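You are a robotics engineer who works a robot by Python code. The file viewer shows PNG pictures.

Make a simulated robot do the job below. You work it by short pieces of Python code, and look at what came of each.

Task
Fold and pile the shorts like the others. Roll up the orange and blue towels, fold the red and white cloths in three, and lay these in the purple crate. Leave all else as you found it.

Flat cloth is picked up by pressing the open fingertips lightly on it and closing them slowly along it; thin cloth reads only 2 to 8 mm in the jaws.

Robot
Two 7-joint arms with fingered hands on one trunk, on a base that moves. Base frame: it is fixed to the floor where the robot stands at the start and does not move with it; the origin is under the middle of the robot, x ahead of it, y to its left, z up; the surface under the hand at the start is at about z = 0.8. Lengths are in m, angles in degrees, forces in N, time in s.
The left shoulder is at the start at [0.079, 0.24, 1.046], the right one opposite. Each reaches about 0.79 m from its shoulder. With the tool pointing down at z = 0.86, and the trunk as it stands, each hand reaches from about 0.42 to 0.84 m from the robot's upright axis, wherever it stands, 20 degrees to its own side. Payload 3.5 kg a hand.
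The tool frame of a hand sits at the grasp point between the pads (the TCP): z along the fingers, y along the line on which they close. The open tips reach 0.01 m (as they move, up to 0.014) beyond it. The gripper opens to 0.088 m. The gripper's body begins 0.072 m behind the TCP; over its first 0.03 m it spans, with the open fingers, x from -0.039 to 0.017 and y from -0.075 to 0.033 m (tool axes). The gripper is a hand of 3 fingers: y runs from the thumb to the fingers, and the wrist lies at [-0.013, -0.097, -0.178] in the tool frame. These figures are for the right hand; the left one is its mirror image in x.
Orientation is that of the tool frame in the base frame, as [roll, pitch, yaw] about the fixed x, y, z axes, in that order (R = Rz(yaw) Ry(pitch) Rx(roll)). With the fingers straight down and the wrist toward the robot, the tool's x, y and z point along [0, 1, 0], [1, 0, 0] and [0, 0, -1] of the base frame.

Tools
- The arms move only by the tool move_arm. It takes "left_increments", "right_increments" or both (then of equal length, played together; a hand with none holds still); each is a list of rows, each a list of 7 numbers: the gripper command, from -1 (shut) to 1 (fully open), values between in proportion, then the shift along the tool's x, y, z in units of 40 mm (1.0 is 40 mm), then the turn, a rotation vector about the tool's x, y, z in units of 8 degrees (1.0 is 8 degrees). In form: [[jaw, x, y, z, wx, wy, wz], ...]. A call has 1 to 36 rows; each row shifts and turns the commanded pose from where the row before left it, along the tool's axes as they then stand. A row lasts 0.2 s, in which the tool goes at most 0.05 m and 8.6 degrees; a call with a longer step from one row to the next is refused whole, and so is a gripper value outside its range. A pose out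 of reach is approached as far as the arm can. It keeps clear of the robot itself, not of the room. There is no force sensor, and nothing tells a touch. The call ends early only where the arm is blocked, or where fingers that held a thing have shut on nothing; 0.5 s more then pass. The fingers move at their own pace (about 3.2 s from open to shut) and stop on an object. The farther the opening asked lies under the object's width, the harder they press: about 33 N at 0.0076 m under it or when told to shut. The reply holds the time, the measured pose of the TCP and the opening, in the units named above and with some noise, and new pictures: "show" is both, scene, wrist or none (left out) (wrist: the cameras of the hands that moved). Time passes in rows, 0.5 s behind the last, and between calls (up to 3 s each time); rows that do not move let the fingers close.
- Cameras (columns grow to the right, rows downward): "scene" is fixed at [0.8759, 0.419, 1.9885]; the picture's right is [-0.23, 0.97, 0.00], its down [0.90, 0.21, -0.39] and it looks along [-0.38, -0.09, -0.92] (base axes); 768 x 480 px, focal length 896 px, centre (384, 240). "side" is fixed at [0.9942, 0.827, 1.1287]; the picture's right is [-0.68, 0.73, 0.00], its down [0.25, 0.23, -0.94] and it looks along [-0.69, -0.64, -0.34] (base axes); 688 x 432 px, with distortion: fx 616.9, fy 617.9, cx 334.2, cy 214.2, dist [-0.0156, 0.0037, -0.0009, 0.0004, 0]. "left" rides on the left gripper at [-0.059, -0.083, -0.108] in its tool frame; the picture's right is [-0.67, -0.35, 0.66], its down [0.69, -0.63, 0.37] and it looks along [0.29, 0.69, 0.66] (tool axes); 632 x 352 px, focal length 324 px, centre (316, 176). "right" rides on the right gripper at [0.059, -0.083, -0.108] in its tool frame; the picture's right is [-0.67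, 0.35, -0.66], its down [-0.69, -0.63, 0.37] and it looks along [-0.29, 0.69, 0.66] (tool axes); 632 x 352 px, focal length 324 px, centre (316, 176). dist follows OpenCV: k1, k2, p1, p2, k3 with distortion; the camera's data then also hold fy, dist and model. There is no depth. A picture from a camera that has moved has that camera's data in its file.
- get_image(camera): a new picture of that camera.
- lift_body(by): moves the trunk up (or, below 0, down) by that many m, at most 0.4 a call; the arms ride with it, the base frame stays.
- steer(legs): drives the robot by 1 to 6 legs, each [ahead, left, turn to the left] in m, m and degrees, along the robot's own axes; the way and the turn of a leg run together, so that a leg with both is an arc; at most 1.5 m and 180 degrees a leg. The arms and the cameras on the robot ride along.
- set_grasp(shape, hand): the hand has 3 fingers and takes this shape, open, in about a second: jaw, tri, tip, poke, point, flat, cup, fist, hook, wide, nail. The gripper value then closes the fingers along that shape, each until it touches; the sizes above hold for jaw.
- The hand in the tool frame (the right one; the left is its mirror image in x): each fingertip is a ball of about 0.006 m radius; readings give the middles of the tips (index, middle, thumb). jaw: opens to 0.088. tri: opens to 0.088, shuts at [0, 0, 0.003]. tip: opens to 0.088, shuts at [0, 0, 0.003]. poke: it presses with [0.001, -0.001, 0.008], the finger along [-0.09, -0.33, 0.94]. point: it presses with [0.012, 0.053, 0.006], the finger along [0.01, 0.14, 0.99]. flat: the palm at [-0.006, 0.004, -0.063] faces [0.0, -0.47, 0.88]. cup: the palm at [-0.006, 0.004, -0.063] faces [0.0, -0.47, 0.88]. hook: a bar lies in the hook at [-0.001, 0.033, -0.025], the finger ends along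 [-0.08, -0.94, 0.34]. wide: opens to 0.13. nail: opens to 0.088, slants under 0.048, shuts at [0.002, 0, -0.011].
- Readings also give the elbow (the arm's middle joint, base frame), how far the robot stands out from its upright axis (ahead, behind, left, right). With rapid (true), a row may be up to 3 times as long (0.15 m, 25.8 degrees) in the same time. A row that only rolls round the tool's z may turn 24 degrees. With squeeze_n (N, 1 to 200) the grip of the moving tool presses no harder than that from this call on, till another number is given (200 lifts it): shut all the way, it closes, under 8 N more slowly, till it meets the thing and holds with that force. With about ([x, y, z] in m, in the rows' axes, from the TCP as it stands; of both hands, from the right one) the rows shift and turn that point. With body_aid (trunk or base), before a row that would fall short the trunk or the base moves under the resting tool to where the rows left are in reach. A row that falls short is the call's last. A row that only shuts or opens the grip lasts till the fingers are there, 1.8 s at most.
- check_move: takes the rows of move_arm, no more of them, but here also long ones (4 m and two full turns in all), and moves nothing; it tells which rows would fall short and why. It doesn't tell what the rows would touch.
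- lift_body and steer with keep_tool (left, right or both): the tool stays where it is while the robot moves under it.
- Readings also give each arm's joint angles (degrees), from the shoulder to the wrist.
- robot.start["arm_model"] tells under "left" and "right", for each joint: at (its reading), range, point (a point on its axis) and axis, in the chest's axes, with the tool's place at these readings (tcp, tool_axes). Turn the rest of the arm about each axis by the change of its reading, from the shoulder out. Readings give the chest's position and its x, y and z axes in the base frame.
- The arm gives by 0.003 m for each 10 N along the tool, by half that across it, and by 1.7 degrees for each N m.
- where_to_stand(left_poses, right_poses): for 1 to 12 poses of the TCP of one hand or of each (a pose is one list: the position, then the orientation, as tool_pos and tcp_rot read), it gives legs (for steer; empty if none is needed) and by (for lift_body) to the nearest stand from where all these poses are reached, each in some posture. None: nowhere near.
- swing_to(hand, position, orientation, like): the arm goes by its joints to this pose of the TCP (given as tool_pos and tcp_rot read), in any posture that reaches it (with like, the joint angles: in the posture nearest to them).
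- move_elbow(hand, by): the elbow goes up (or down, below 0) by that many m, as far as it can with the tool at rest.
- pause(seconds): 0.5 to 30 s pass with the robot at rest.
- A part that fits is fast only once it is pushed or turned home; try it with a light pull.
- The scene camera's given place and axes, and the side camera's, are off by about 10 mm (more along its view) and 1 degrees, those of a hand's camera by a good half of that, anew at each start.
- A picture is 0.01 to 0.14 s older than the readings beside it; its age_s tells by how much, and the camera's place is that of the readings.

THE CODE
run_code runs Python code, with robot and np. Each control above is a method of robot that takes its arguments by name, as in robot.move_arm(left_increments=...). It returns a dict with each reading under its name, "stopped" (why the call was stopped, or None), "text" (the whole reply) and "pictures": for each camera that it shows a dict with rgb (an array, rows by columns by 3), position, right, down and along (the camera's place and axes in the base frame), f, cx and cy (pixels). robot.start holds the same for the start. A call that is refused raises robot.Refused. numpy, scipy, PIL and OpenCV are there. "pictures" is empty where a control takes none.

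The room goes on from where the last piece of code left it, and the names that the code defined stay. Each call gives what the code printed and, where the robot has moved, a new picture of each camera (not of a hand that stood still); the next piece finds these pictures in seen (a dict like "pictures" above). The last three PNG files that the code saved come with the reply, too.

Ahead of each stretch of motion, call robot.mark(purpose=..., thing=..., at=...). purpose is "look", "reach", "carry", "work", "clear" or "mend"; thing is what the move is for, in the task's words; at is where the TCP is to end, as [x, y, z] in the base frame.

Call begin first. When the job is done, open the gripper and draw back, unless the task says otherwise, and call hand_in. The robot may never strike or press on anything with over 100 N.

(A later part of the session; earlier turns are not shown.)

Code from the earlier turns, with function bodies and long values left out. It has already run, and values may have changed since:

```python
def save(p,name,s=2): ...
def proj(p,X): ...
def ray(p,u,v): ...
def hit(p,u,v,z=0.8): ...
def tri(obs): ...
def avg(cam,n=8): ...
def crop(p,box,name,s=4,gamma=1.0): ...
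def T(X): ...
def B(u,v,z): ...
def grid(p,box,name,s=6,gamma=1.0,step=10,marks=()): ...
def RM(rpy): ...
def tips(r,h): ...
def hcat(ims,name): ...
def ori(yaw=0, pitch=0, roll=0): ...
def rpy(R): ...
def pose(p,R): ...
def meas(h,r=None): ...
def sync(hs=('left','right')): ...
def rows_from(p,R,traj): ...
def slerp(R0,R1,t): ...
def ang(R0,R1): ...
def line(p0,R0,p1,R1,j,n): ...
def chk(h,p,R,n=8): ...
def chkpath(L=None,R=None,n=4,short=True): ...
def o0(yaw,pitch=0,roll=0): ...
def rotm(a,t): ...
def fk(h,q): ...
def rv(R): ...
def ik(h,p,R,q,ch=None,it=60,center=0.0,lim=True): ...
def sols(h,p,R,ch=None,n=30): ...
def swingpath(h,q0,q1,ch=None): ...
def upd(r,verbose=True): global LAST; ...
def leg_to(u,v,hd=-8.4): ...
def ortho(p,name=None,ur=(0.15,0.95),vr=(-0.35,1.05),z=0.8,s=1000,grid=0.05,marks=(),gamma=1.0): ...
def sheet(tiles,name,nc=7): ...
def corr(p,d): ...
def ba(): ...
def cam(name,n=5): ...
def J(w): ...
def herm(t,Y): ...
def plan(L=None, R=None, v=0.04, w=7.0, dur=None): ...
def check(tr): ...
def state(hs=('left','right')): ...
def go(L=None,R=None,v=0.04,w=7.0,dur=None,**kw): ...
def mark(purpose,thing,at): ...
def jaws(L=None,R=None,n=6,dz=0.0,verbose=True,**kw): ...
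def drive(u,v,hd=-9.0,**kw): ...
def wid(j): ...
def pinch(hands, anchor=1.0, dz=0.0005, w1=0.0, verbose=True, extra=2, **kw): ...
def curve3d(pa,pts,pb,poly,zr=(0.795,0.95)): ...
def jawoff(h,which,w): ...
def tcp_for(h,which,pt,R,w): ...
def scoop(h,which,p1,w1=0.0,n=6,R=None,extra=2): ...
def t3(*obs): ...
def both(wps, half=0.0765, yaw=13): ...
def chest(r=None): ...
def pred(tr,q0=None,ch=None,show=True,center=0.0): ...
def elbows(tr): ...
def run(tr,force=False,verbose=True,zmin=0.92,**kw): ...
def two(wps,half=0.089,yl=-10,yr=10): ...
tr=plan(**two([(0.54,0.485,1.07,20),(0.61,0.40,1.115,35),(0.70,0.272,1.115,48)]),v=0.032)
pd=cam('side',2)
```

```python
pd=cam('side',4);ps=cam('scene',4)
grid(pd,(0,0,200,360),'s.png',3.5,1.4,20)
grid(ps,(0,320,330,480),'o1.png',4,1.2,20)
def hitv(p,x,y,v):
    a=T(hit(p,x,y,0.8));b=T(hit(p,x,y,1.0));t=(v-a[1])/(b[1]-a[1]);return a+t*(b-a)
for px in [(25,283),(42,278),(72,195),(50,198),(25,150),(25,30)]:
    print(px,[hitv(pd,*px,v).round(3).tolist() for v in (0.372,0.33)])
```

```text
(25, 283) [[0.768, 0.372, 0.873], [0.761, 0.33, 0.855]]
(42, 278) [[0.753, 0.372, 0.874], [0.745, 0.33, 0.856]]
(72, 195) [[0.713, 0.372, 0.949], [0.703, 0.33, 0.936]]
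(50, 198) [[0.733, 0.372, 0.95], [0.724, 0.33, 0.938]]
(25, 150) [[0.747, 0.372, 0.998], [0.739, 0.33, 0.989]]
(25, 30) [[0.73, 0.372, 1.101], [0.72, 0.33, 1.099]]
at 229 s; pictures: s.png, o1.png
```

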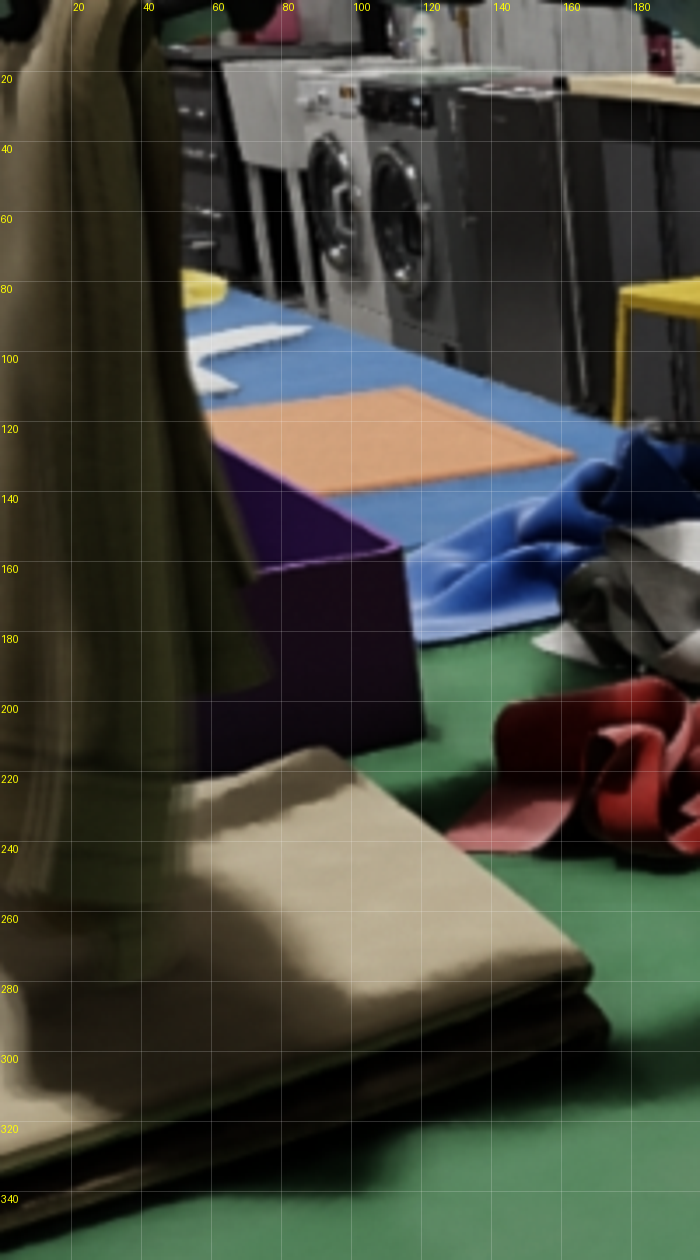

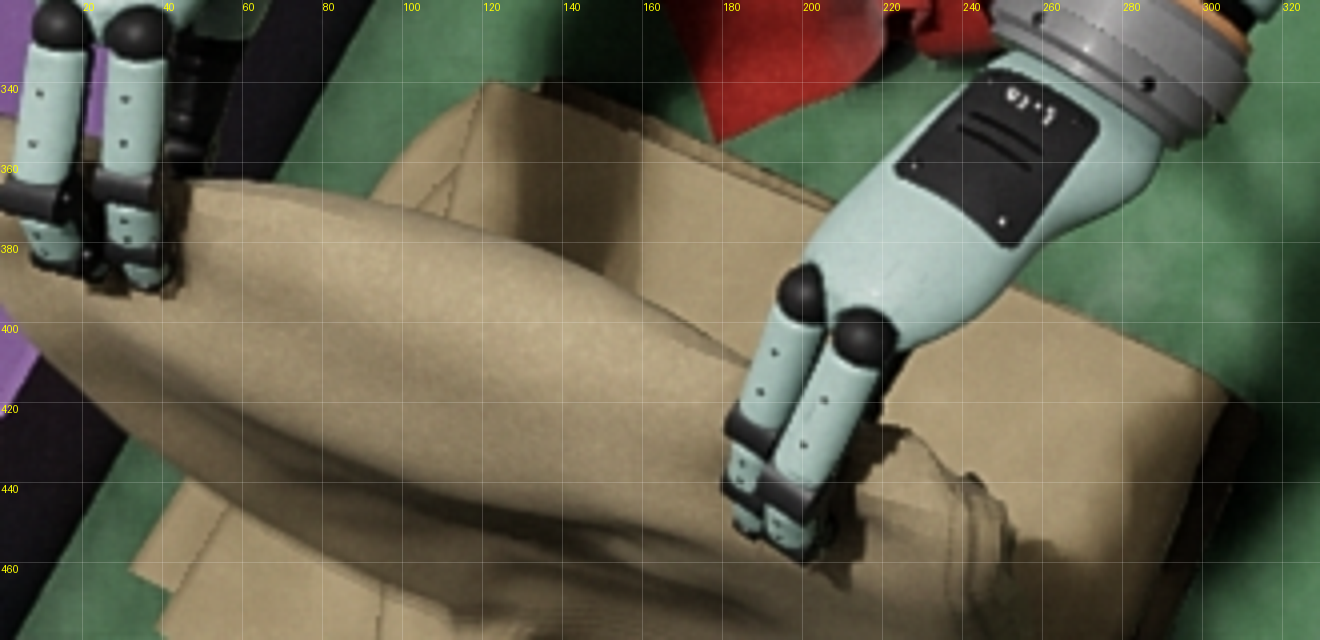

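```python
vc=0.218
tr=plan(**two([(0.845,vc,1.105,58),(0.864,vc,1.078,60),(0.842,vc,1.045,58),(0.795,vc,1.0,53),(0.725,vc,0.93,45),(0.668,vc,0.88,38),(0.632,vc,0.857,35)]),v=[0.03,0.012,0.015,0.02,0.022,0.02,0.015])
print(check(tr),len(tr['left']));o=pred(tr)
```

```text
every row is in reach 26
 pred left q [79, 58, -62, 120, 31, -83, 106] el end [0.37 0.63 0.95] min z 0.95 v 0.51..0.63 err 0.0011
 pred right q [105, 60, -93, 120, 32, -80, 127] el end [ 0.39 -0.18  1.04] min z 1.04 v -0.18..-0.07 err 0.0011
at 230 s; pictures: scene, side
```

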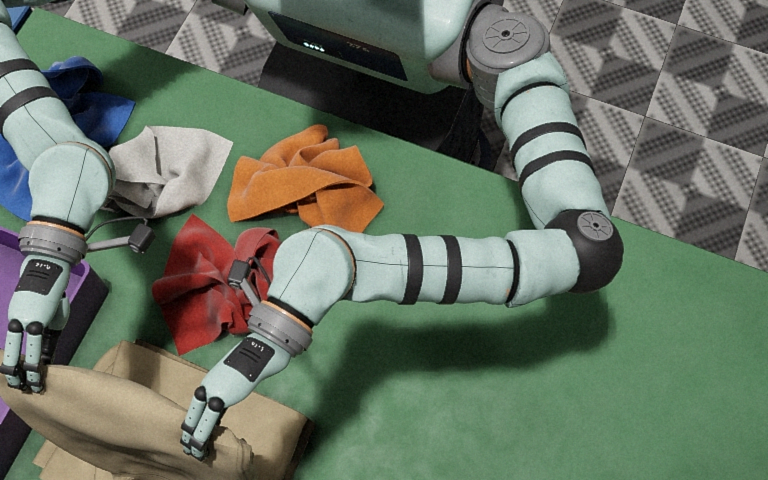

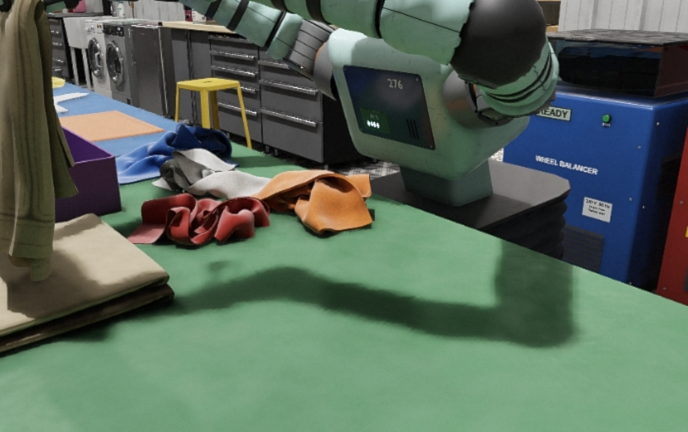

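```python
mark('carry','shorts',(0.632,0.218,0.857))
run(tr)
pd=cam('side',3);ps=cam('scene',3);pl=cam('left',2);pr=cam('right',2)
grid(pd,(0,120,260,380),'s.png',4,1.3,20)
ortho(ps,'o1.png',(0.52,0.86),(0.0,0.42),0.845,2200,grid=0.02)
```

```text
t 235.3 base [-0.0027  0.215 ] -8.3 chest [0.0725 0.2153 1.0096]
  left [0.6317 0.3077 0.8575] err mm [-0.3  0.7  0.5] 0.1 deg w 0.0048 tipz [0.855  0.8538 0.8472] q [79, 57, -62, 121, 32, -84, 105] el [0.37 0.63 0.95]
  right [0.6312 0.1292 0.857 ] err mm [-0.8  0.2  0. ] 0.0 deg w 0.0067 tipz [0.8553 0.8541 0.848 ] q [105, 60, -93, 120, 32, -80, 127] el [ 0.39 -0.18  1.05]
at 236 s; pictures: scene, right, left, side, s.png, o1.png
```

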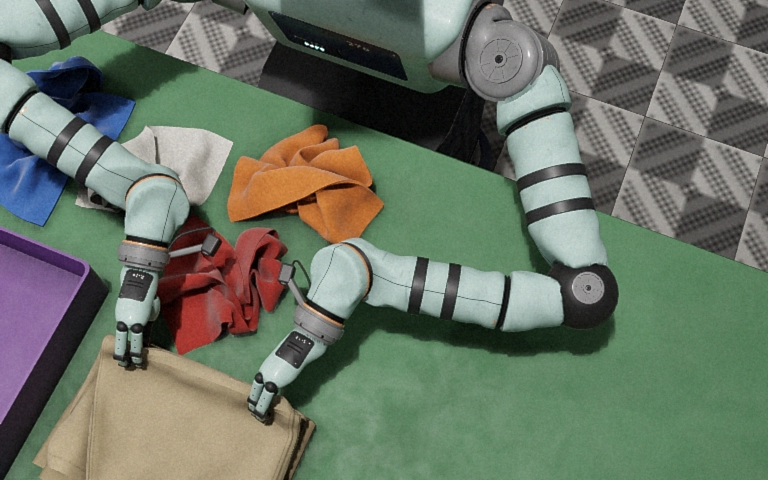

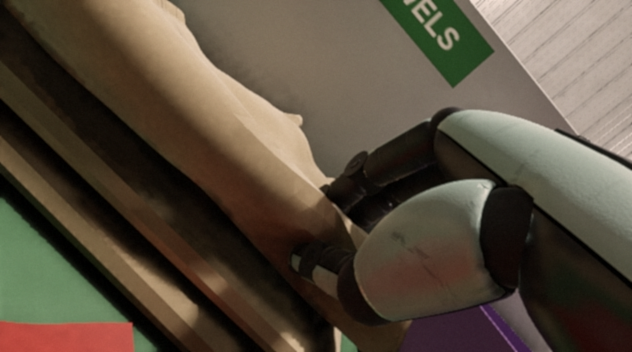

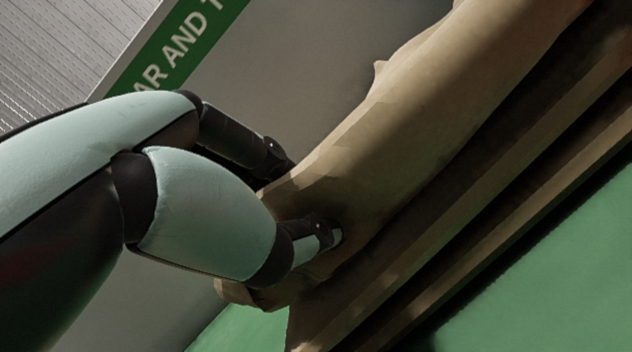

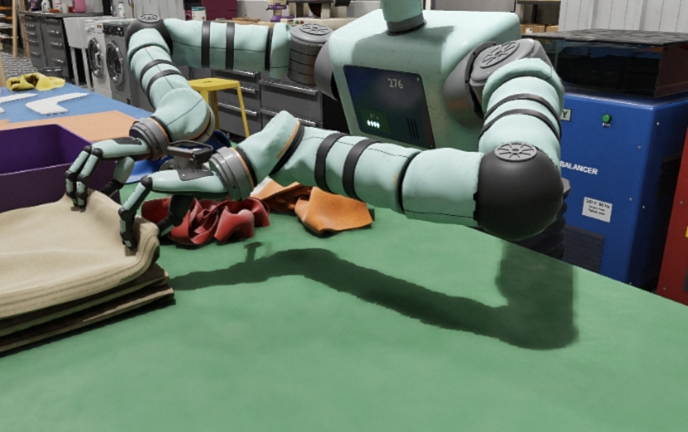

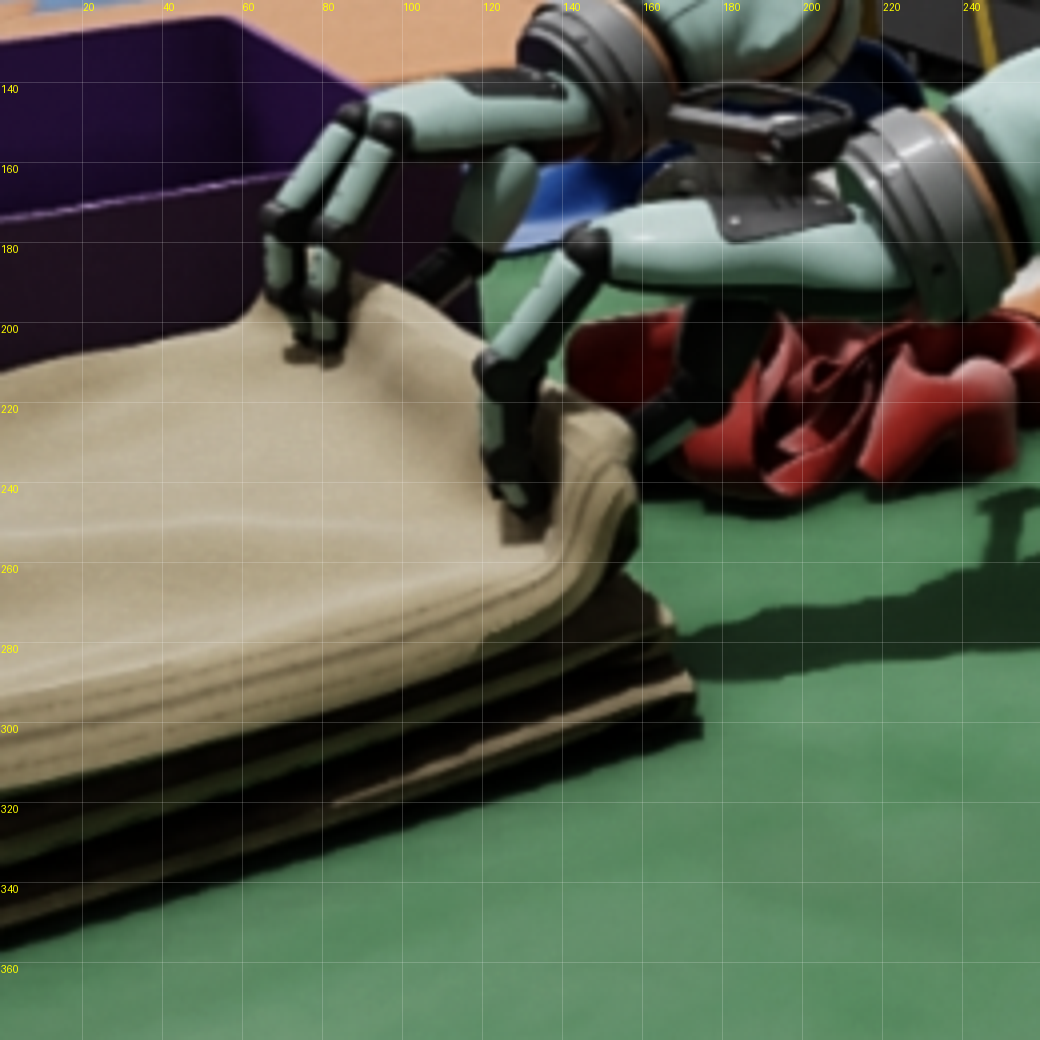

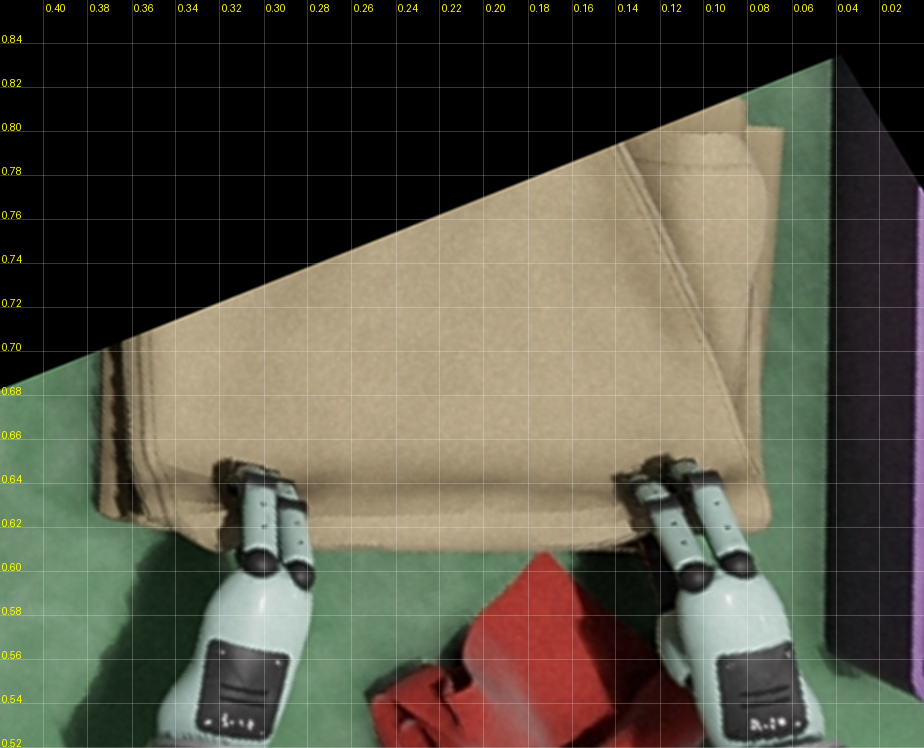

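```python
mark('clear','shorts',(0.56,0.218,0.97))
a=two([(0.630,vc,0.858,35,J(0.015)),(0.627,vc,0.861,35,J(0.03)),(0.622,vc,0.866,34,J(0.045))])
tr=plan(**a,dur=[2,2,2]);run(tr,force=True,verbose=False)
tr=plan(**two([(0.595,vc,0.89,30,J(0.055)),(0.57,vc,0.99,5,J(0.06))]),v=0.03)
run(tr)
pd=cam('side',3);ps=cam('scene',3);pl=cam('left',3);pr=cam('right',3)
grid(pd,(0,150,260,380),'s.png',4,1.3,20)
ortho(ps,'o1.png',(0.52,0.86),(0.0,0.42),0.845,2200,grid=0.02)
ortho(pl,'o2.png',(0.56,0.94),(0.0,0.42),0.845,2200,grid=0.02)
```

```text
t 239.6 base [-0.0027  0.215 ] -8.3 chest [0.0728 0.215  1.0086]
  left [0.5696 0.3068 0.9903] err mm [-0.4 -0.2  0.3] 0.2 deg w 0.0595 tipz [0.9839 0.9849 0.9783] q [108, 61, -55, 113, 104, -109, 100] el [0.39 0.6  1.08]
  right [0.5691 0.1286 0.9907] err mm [-0.9 -0.4  0.7] 0.4 deg w 0.0618 tipz [0.9833 0.9844 0.9779] q [132, 66, -86, 113, 102, -83, 95] el [ 0.35 -0.17  1.16]
at 240 s; pictures: scene, right, left, side, s.png, o1.png, o2.png
```

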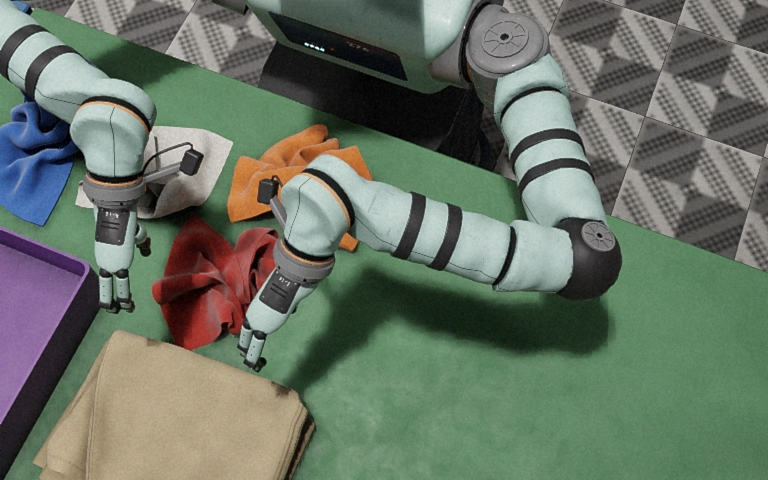

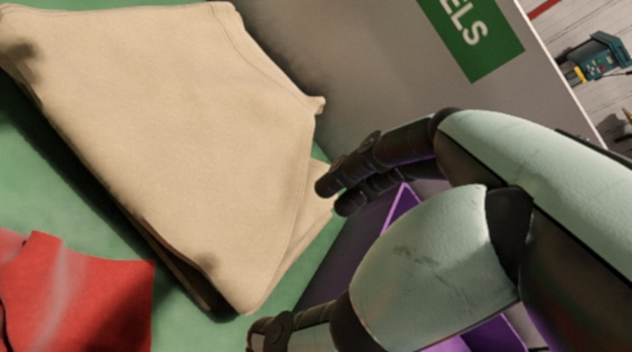

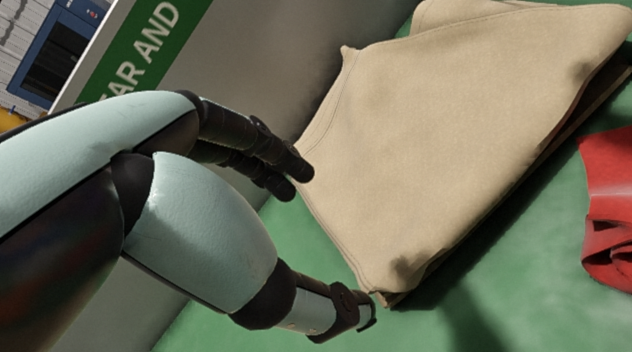

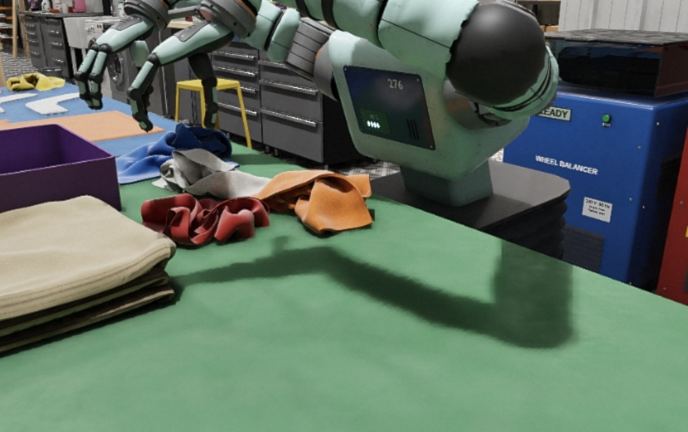

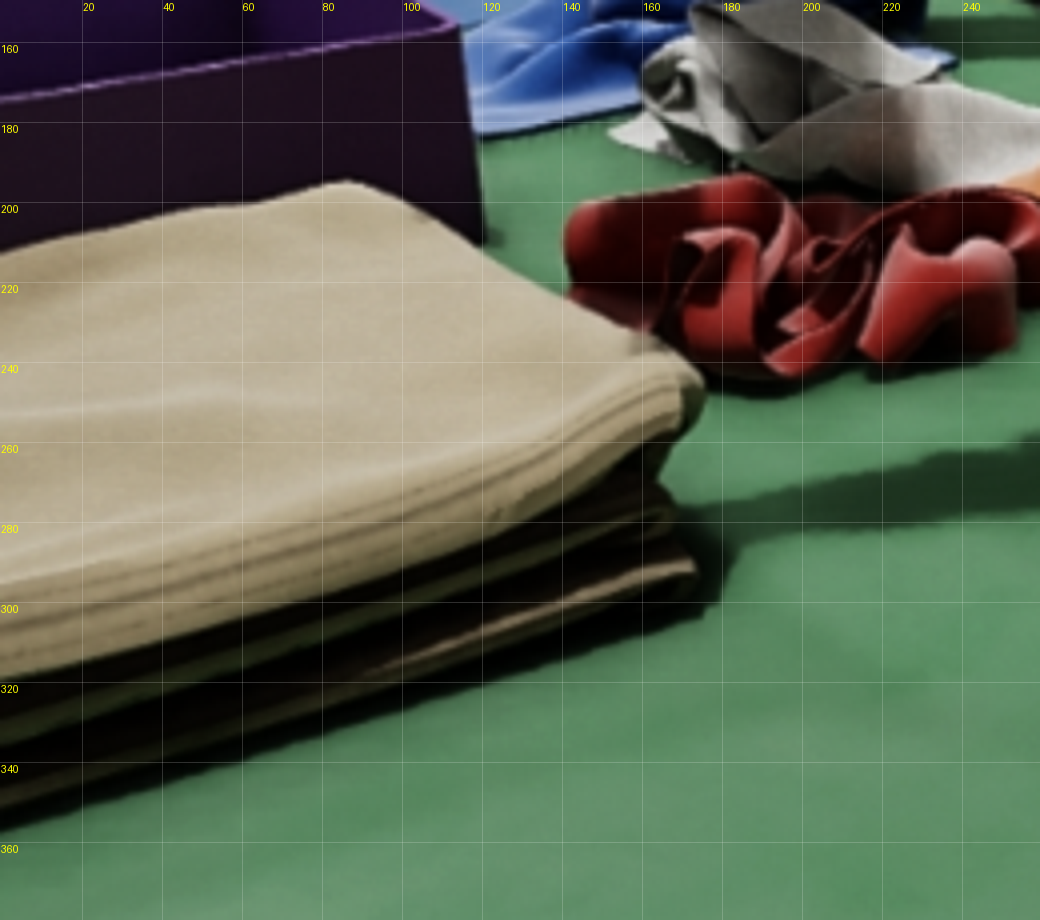

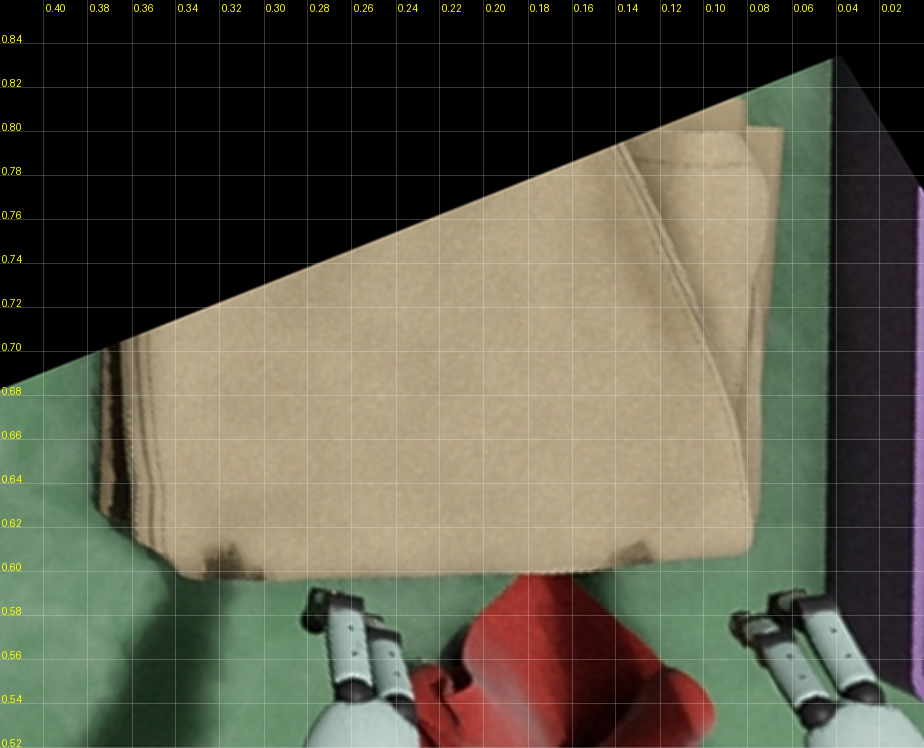

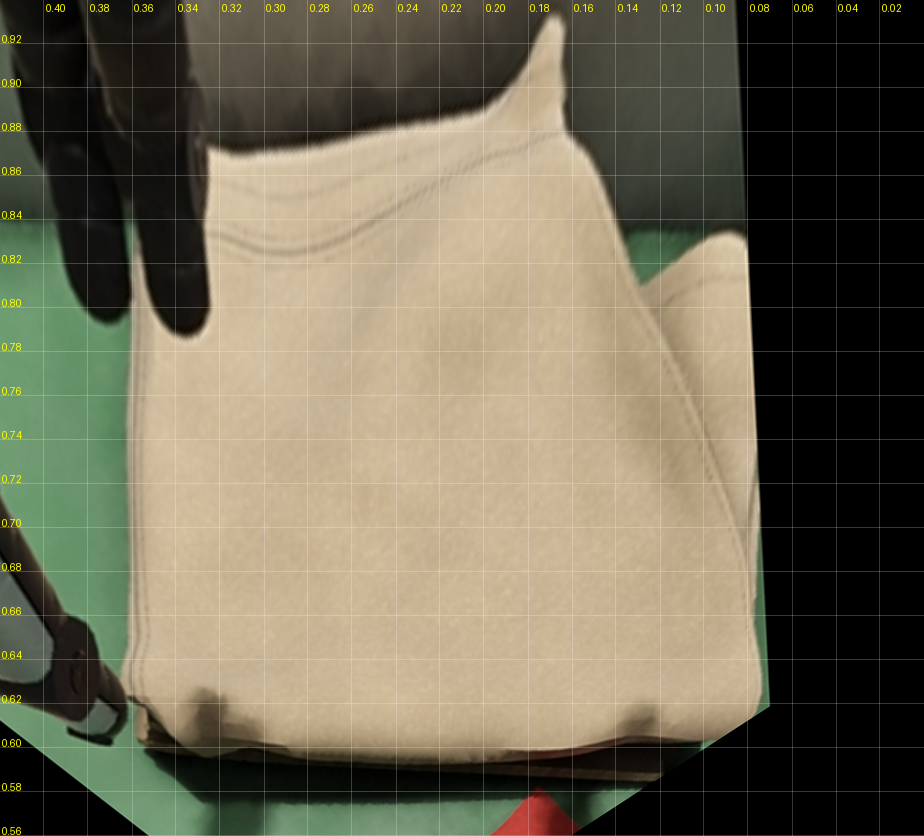

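```python
crop(pr,(200,60,420,330),'r.png',4)
crop(pl,(290,0,560,120),'l.png',5)
crop(ps,(10,330,160,480),'s.png',6,1.1)
t3((pl,343,46),(pr,324,98))
```

```text
[0.862  0.181  0.8812] [[-0.9, -0.7], [-0.8, 0.7]]
at 240 s; pictures: r.png, l.png, s.png
```

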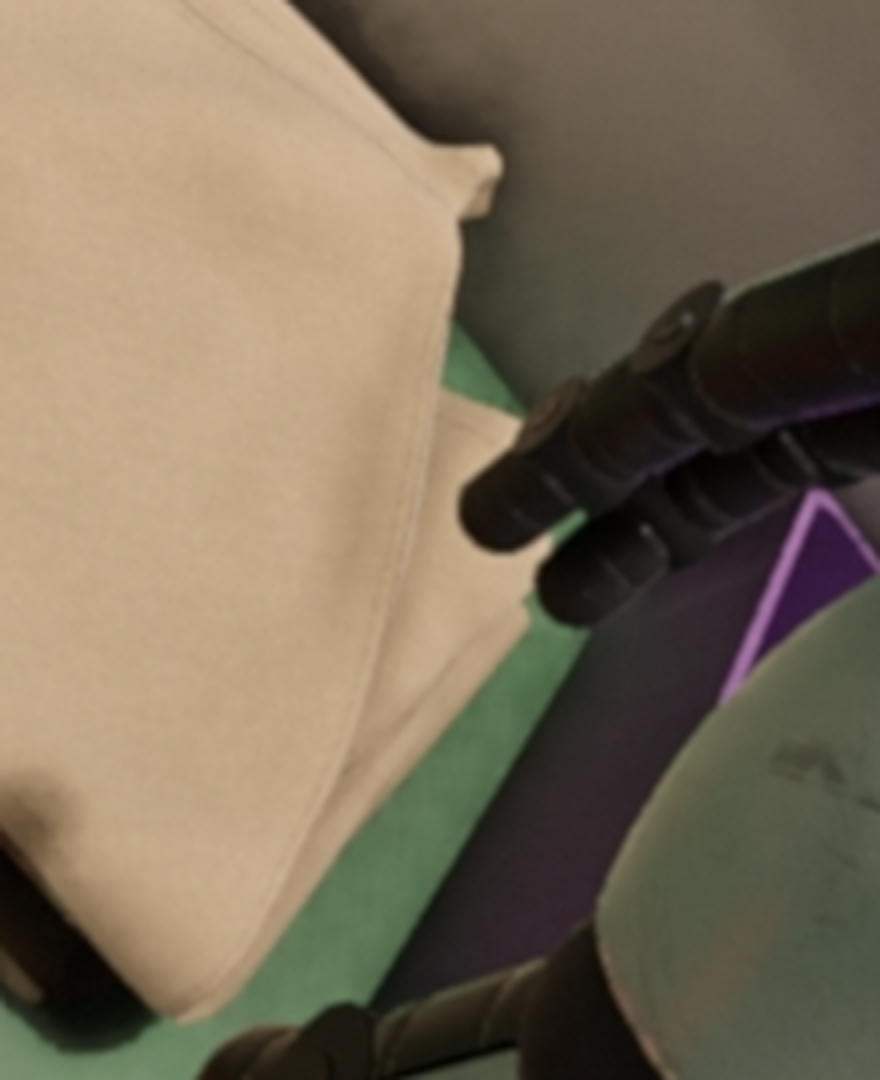

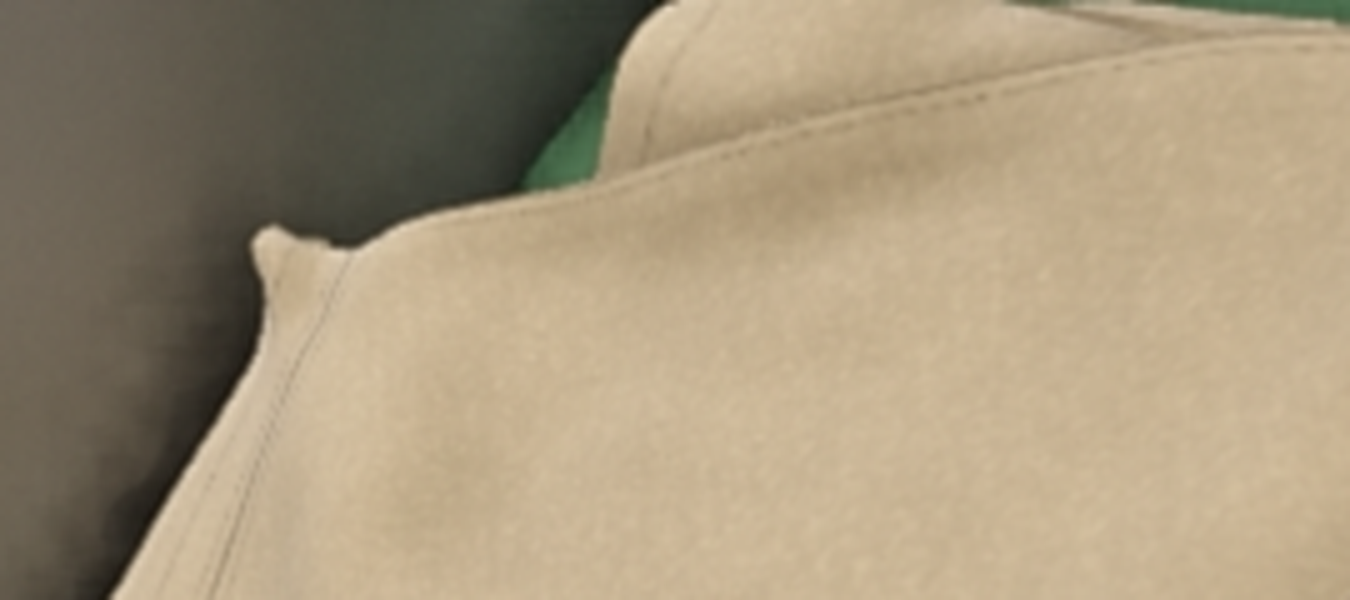

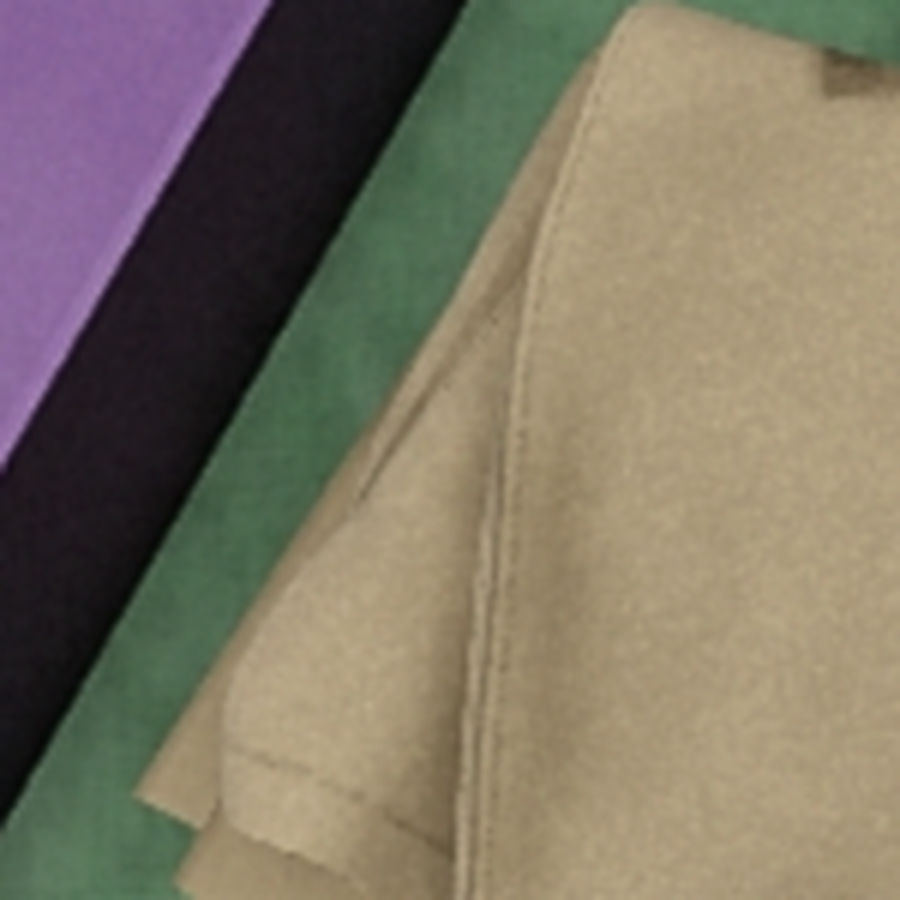

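```python
pd=cam('side',8);ps=cam('scene',8)
grid(pd,(240,150,400,250),'s.png',8,1.3,10)
grid(ps,(210,110,400,260),'o1.png',7,1.2,10)
grid(seen['scene'] if False else ps,(0,40,250,240),'o2.png',5,1.2,10)
```

```text
at 240 s; pictures: s.png, o1.png, o2.png
```

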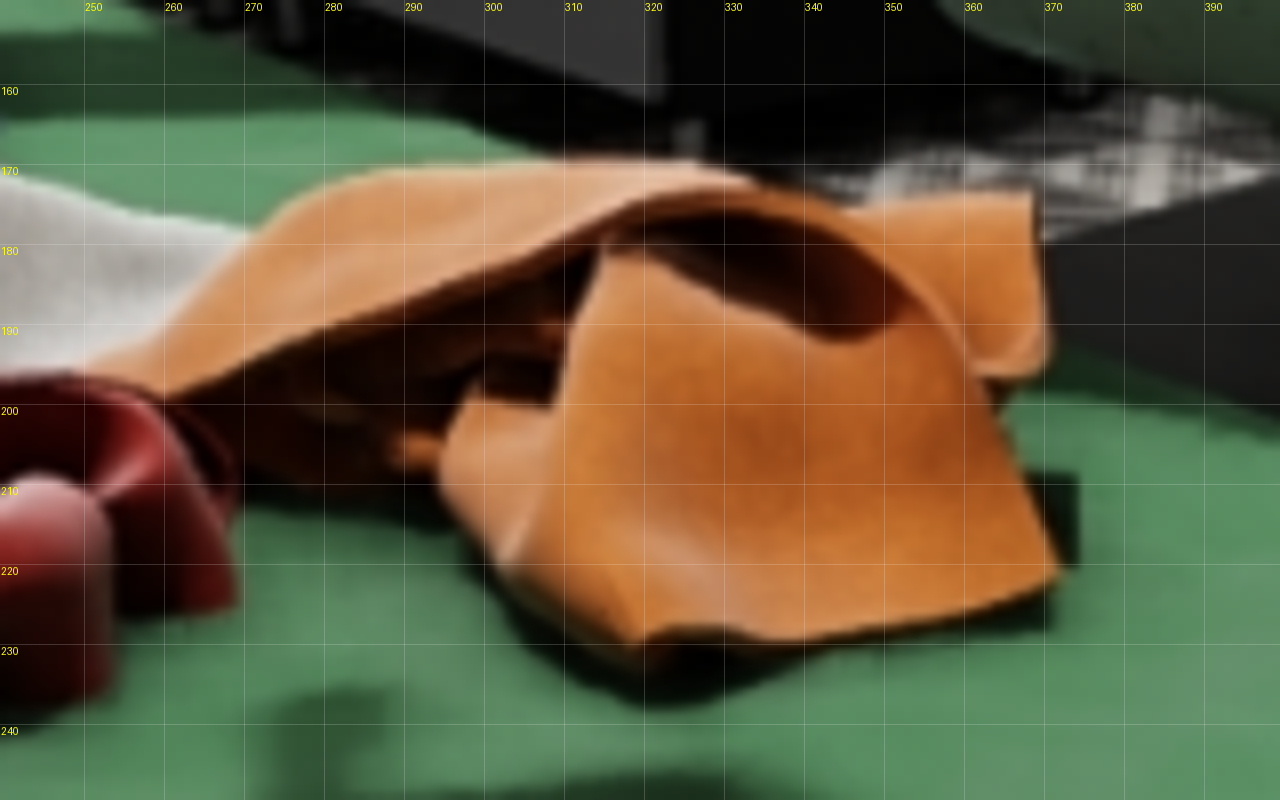

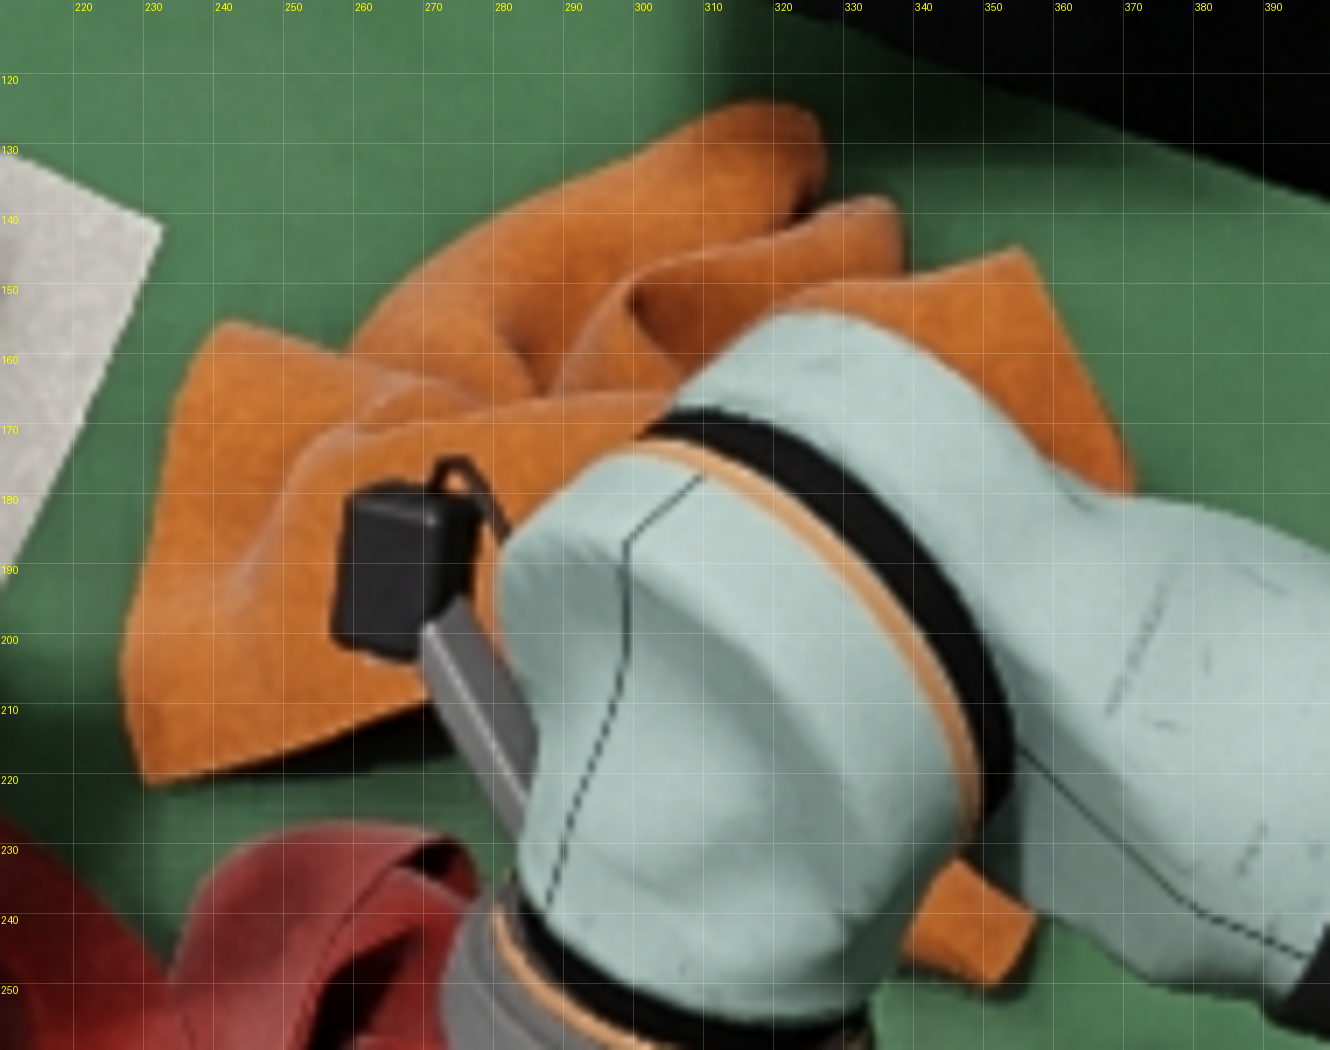

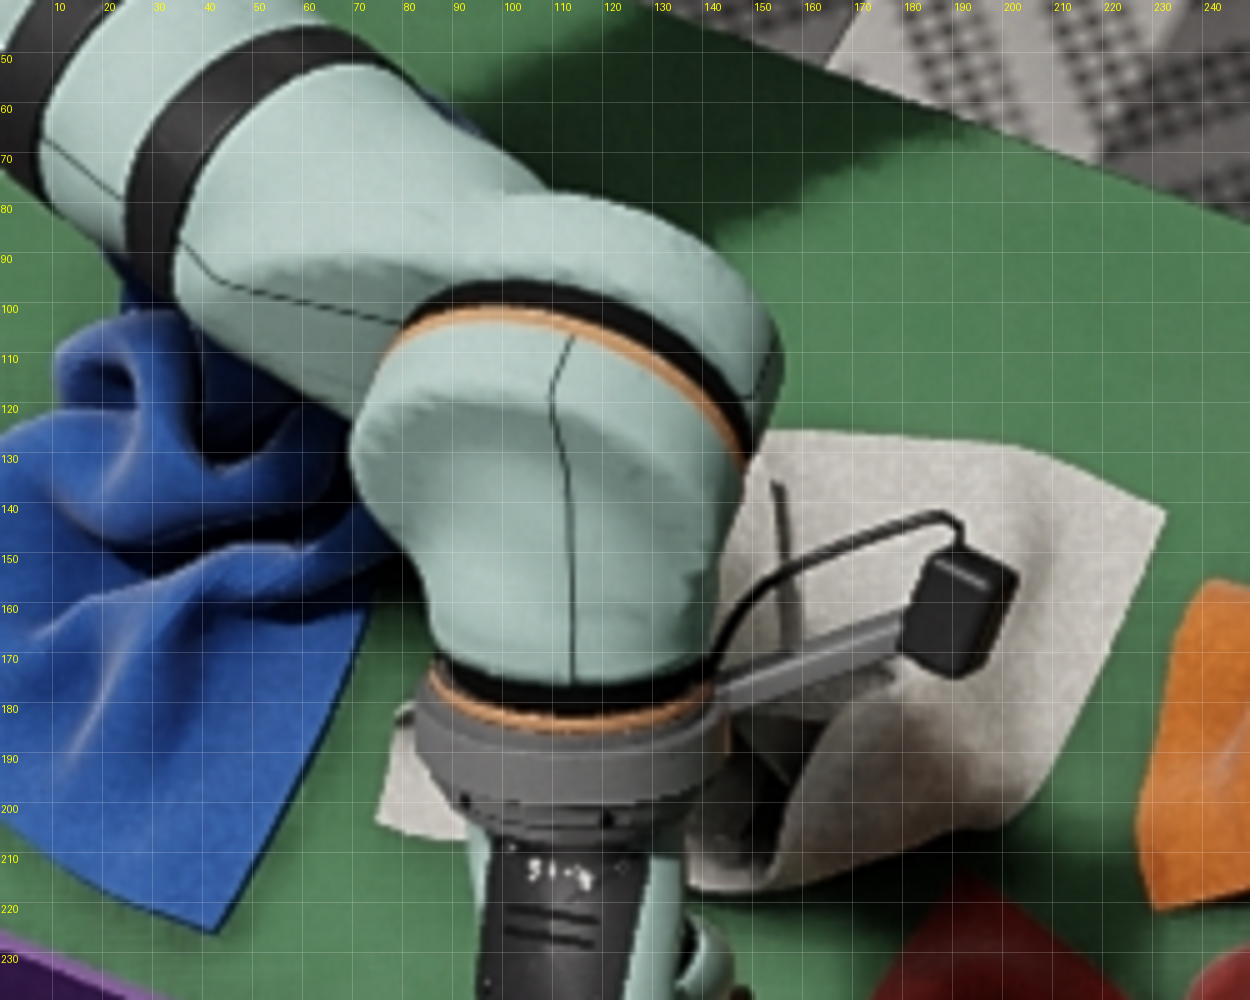

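```python
mark('reach','orange towel',(0.29,0.35,0.89))
drive(-0.15,0.235,-8.4)
tr=plan(L=[((0.36,0.35,0.95),ori(-25,0,0),J(0.05)),((0.285,0.36,0.885),ori(-40,0,0),J(0.045))],
        R=[((0.41,0.135,0.95),ori(5,0,0),J(0.05)),((0.385,0.125,0.895),ori(0,0,0),J(0.045))],v=0.03)
print(check(tr),len(tr['left']));o=pred(tr)
run(tr)
pd=cam('side',6);ps=cam('scene',6);pl=cam('left',4);pr=cam('right',4)
grid(ps,(210,110,410,270),'o1.png',7,1.2,10)
grid(pl,(200,60,632,352),'l.png',3.2,1.2,20)
grid(pr,(0,60,432,352),'r.png',3.2,1.2,20)
```

```text
t 241.5 base [-0.1484  0.235 ] -8.6 chest [-0.0778  0.236   1.0087]
  left [0.4194 0.3278 0.99  ] err mm [0. 0. 0.] 0.0 deg w 0.0595 tipz [0.9836 0.9846 0.978 ] q [108, 61, -55, 113, 103, -109, 100] el [0.23 0.62 1.08]
  right [0.4194 0.15   0.9901] err mm [0. 0. 0.] 0.0 deg w 0.0618 tipz [0.9827 0.9838 0.9773] q [132, 66, -86, 113, 102, -83, 95] el [ 0.2  -0.15  1.16]
every row is in reach 8
 pred left q [79, 76, -41, 142, 100, -87, 72] el end [0.17 0.71 1.01] min z 1.01 v 0.63..0.71 err 0.0002
 pred right q [127, 66, -94, 123, 94, -85, 116] el end [ 0.21 -0.16  1.14] min z 1.14 v -0.16..-0.15 err 0.0003
t 243.6 base [-0.1483  0.2351] -8.6 chest [-0.0784  0.2363  1.0088]
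  left [0.2848 0.3603 0.8854] err mm [-0.2  0.3  0.4] 0.4 deg w 0.0454 tipz [0.8764 0.8773 0.8766] q [81, 77, -42, 142, 100, -87, 73] el [0.16 0.71 1.01]
  right [0.3843 0.1254 0.8958] err mm [-0.7  0.4  0.8] 0.2 deg w 0.0438 tipz [0.8874 0.8857 0.8868] q [126, 66, -94, 124, 95, -86, 116] el [ 0.21 -0.16  1.14]
at 244 s; pictures: scene, right, left, side, o1.png, l.png, r.png
```

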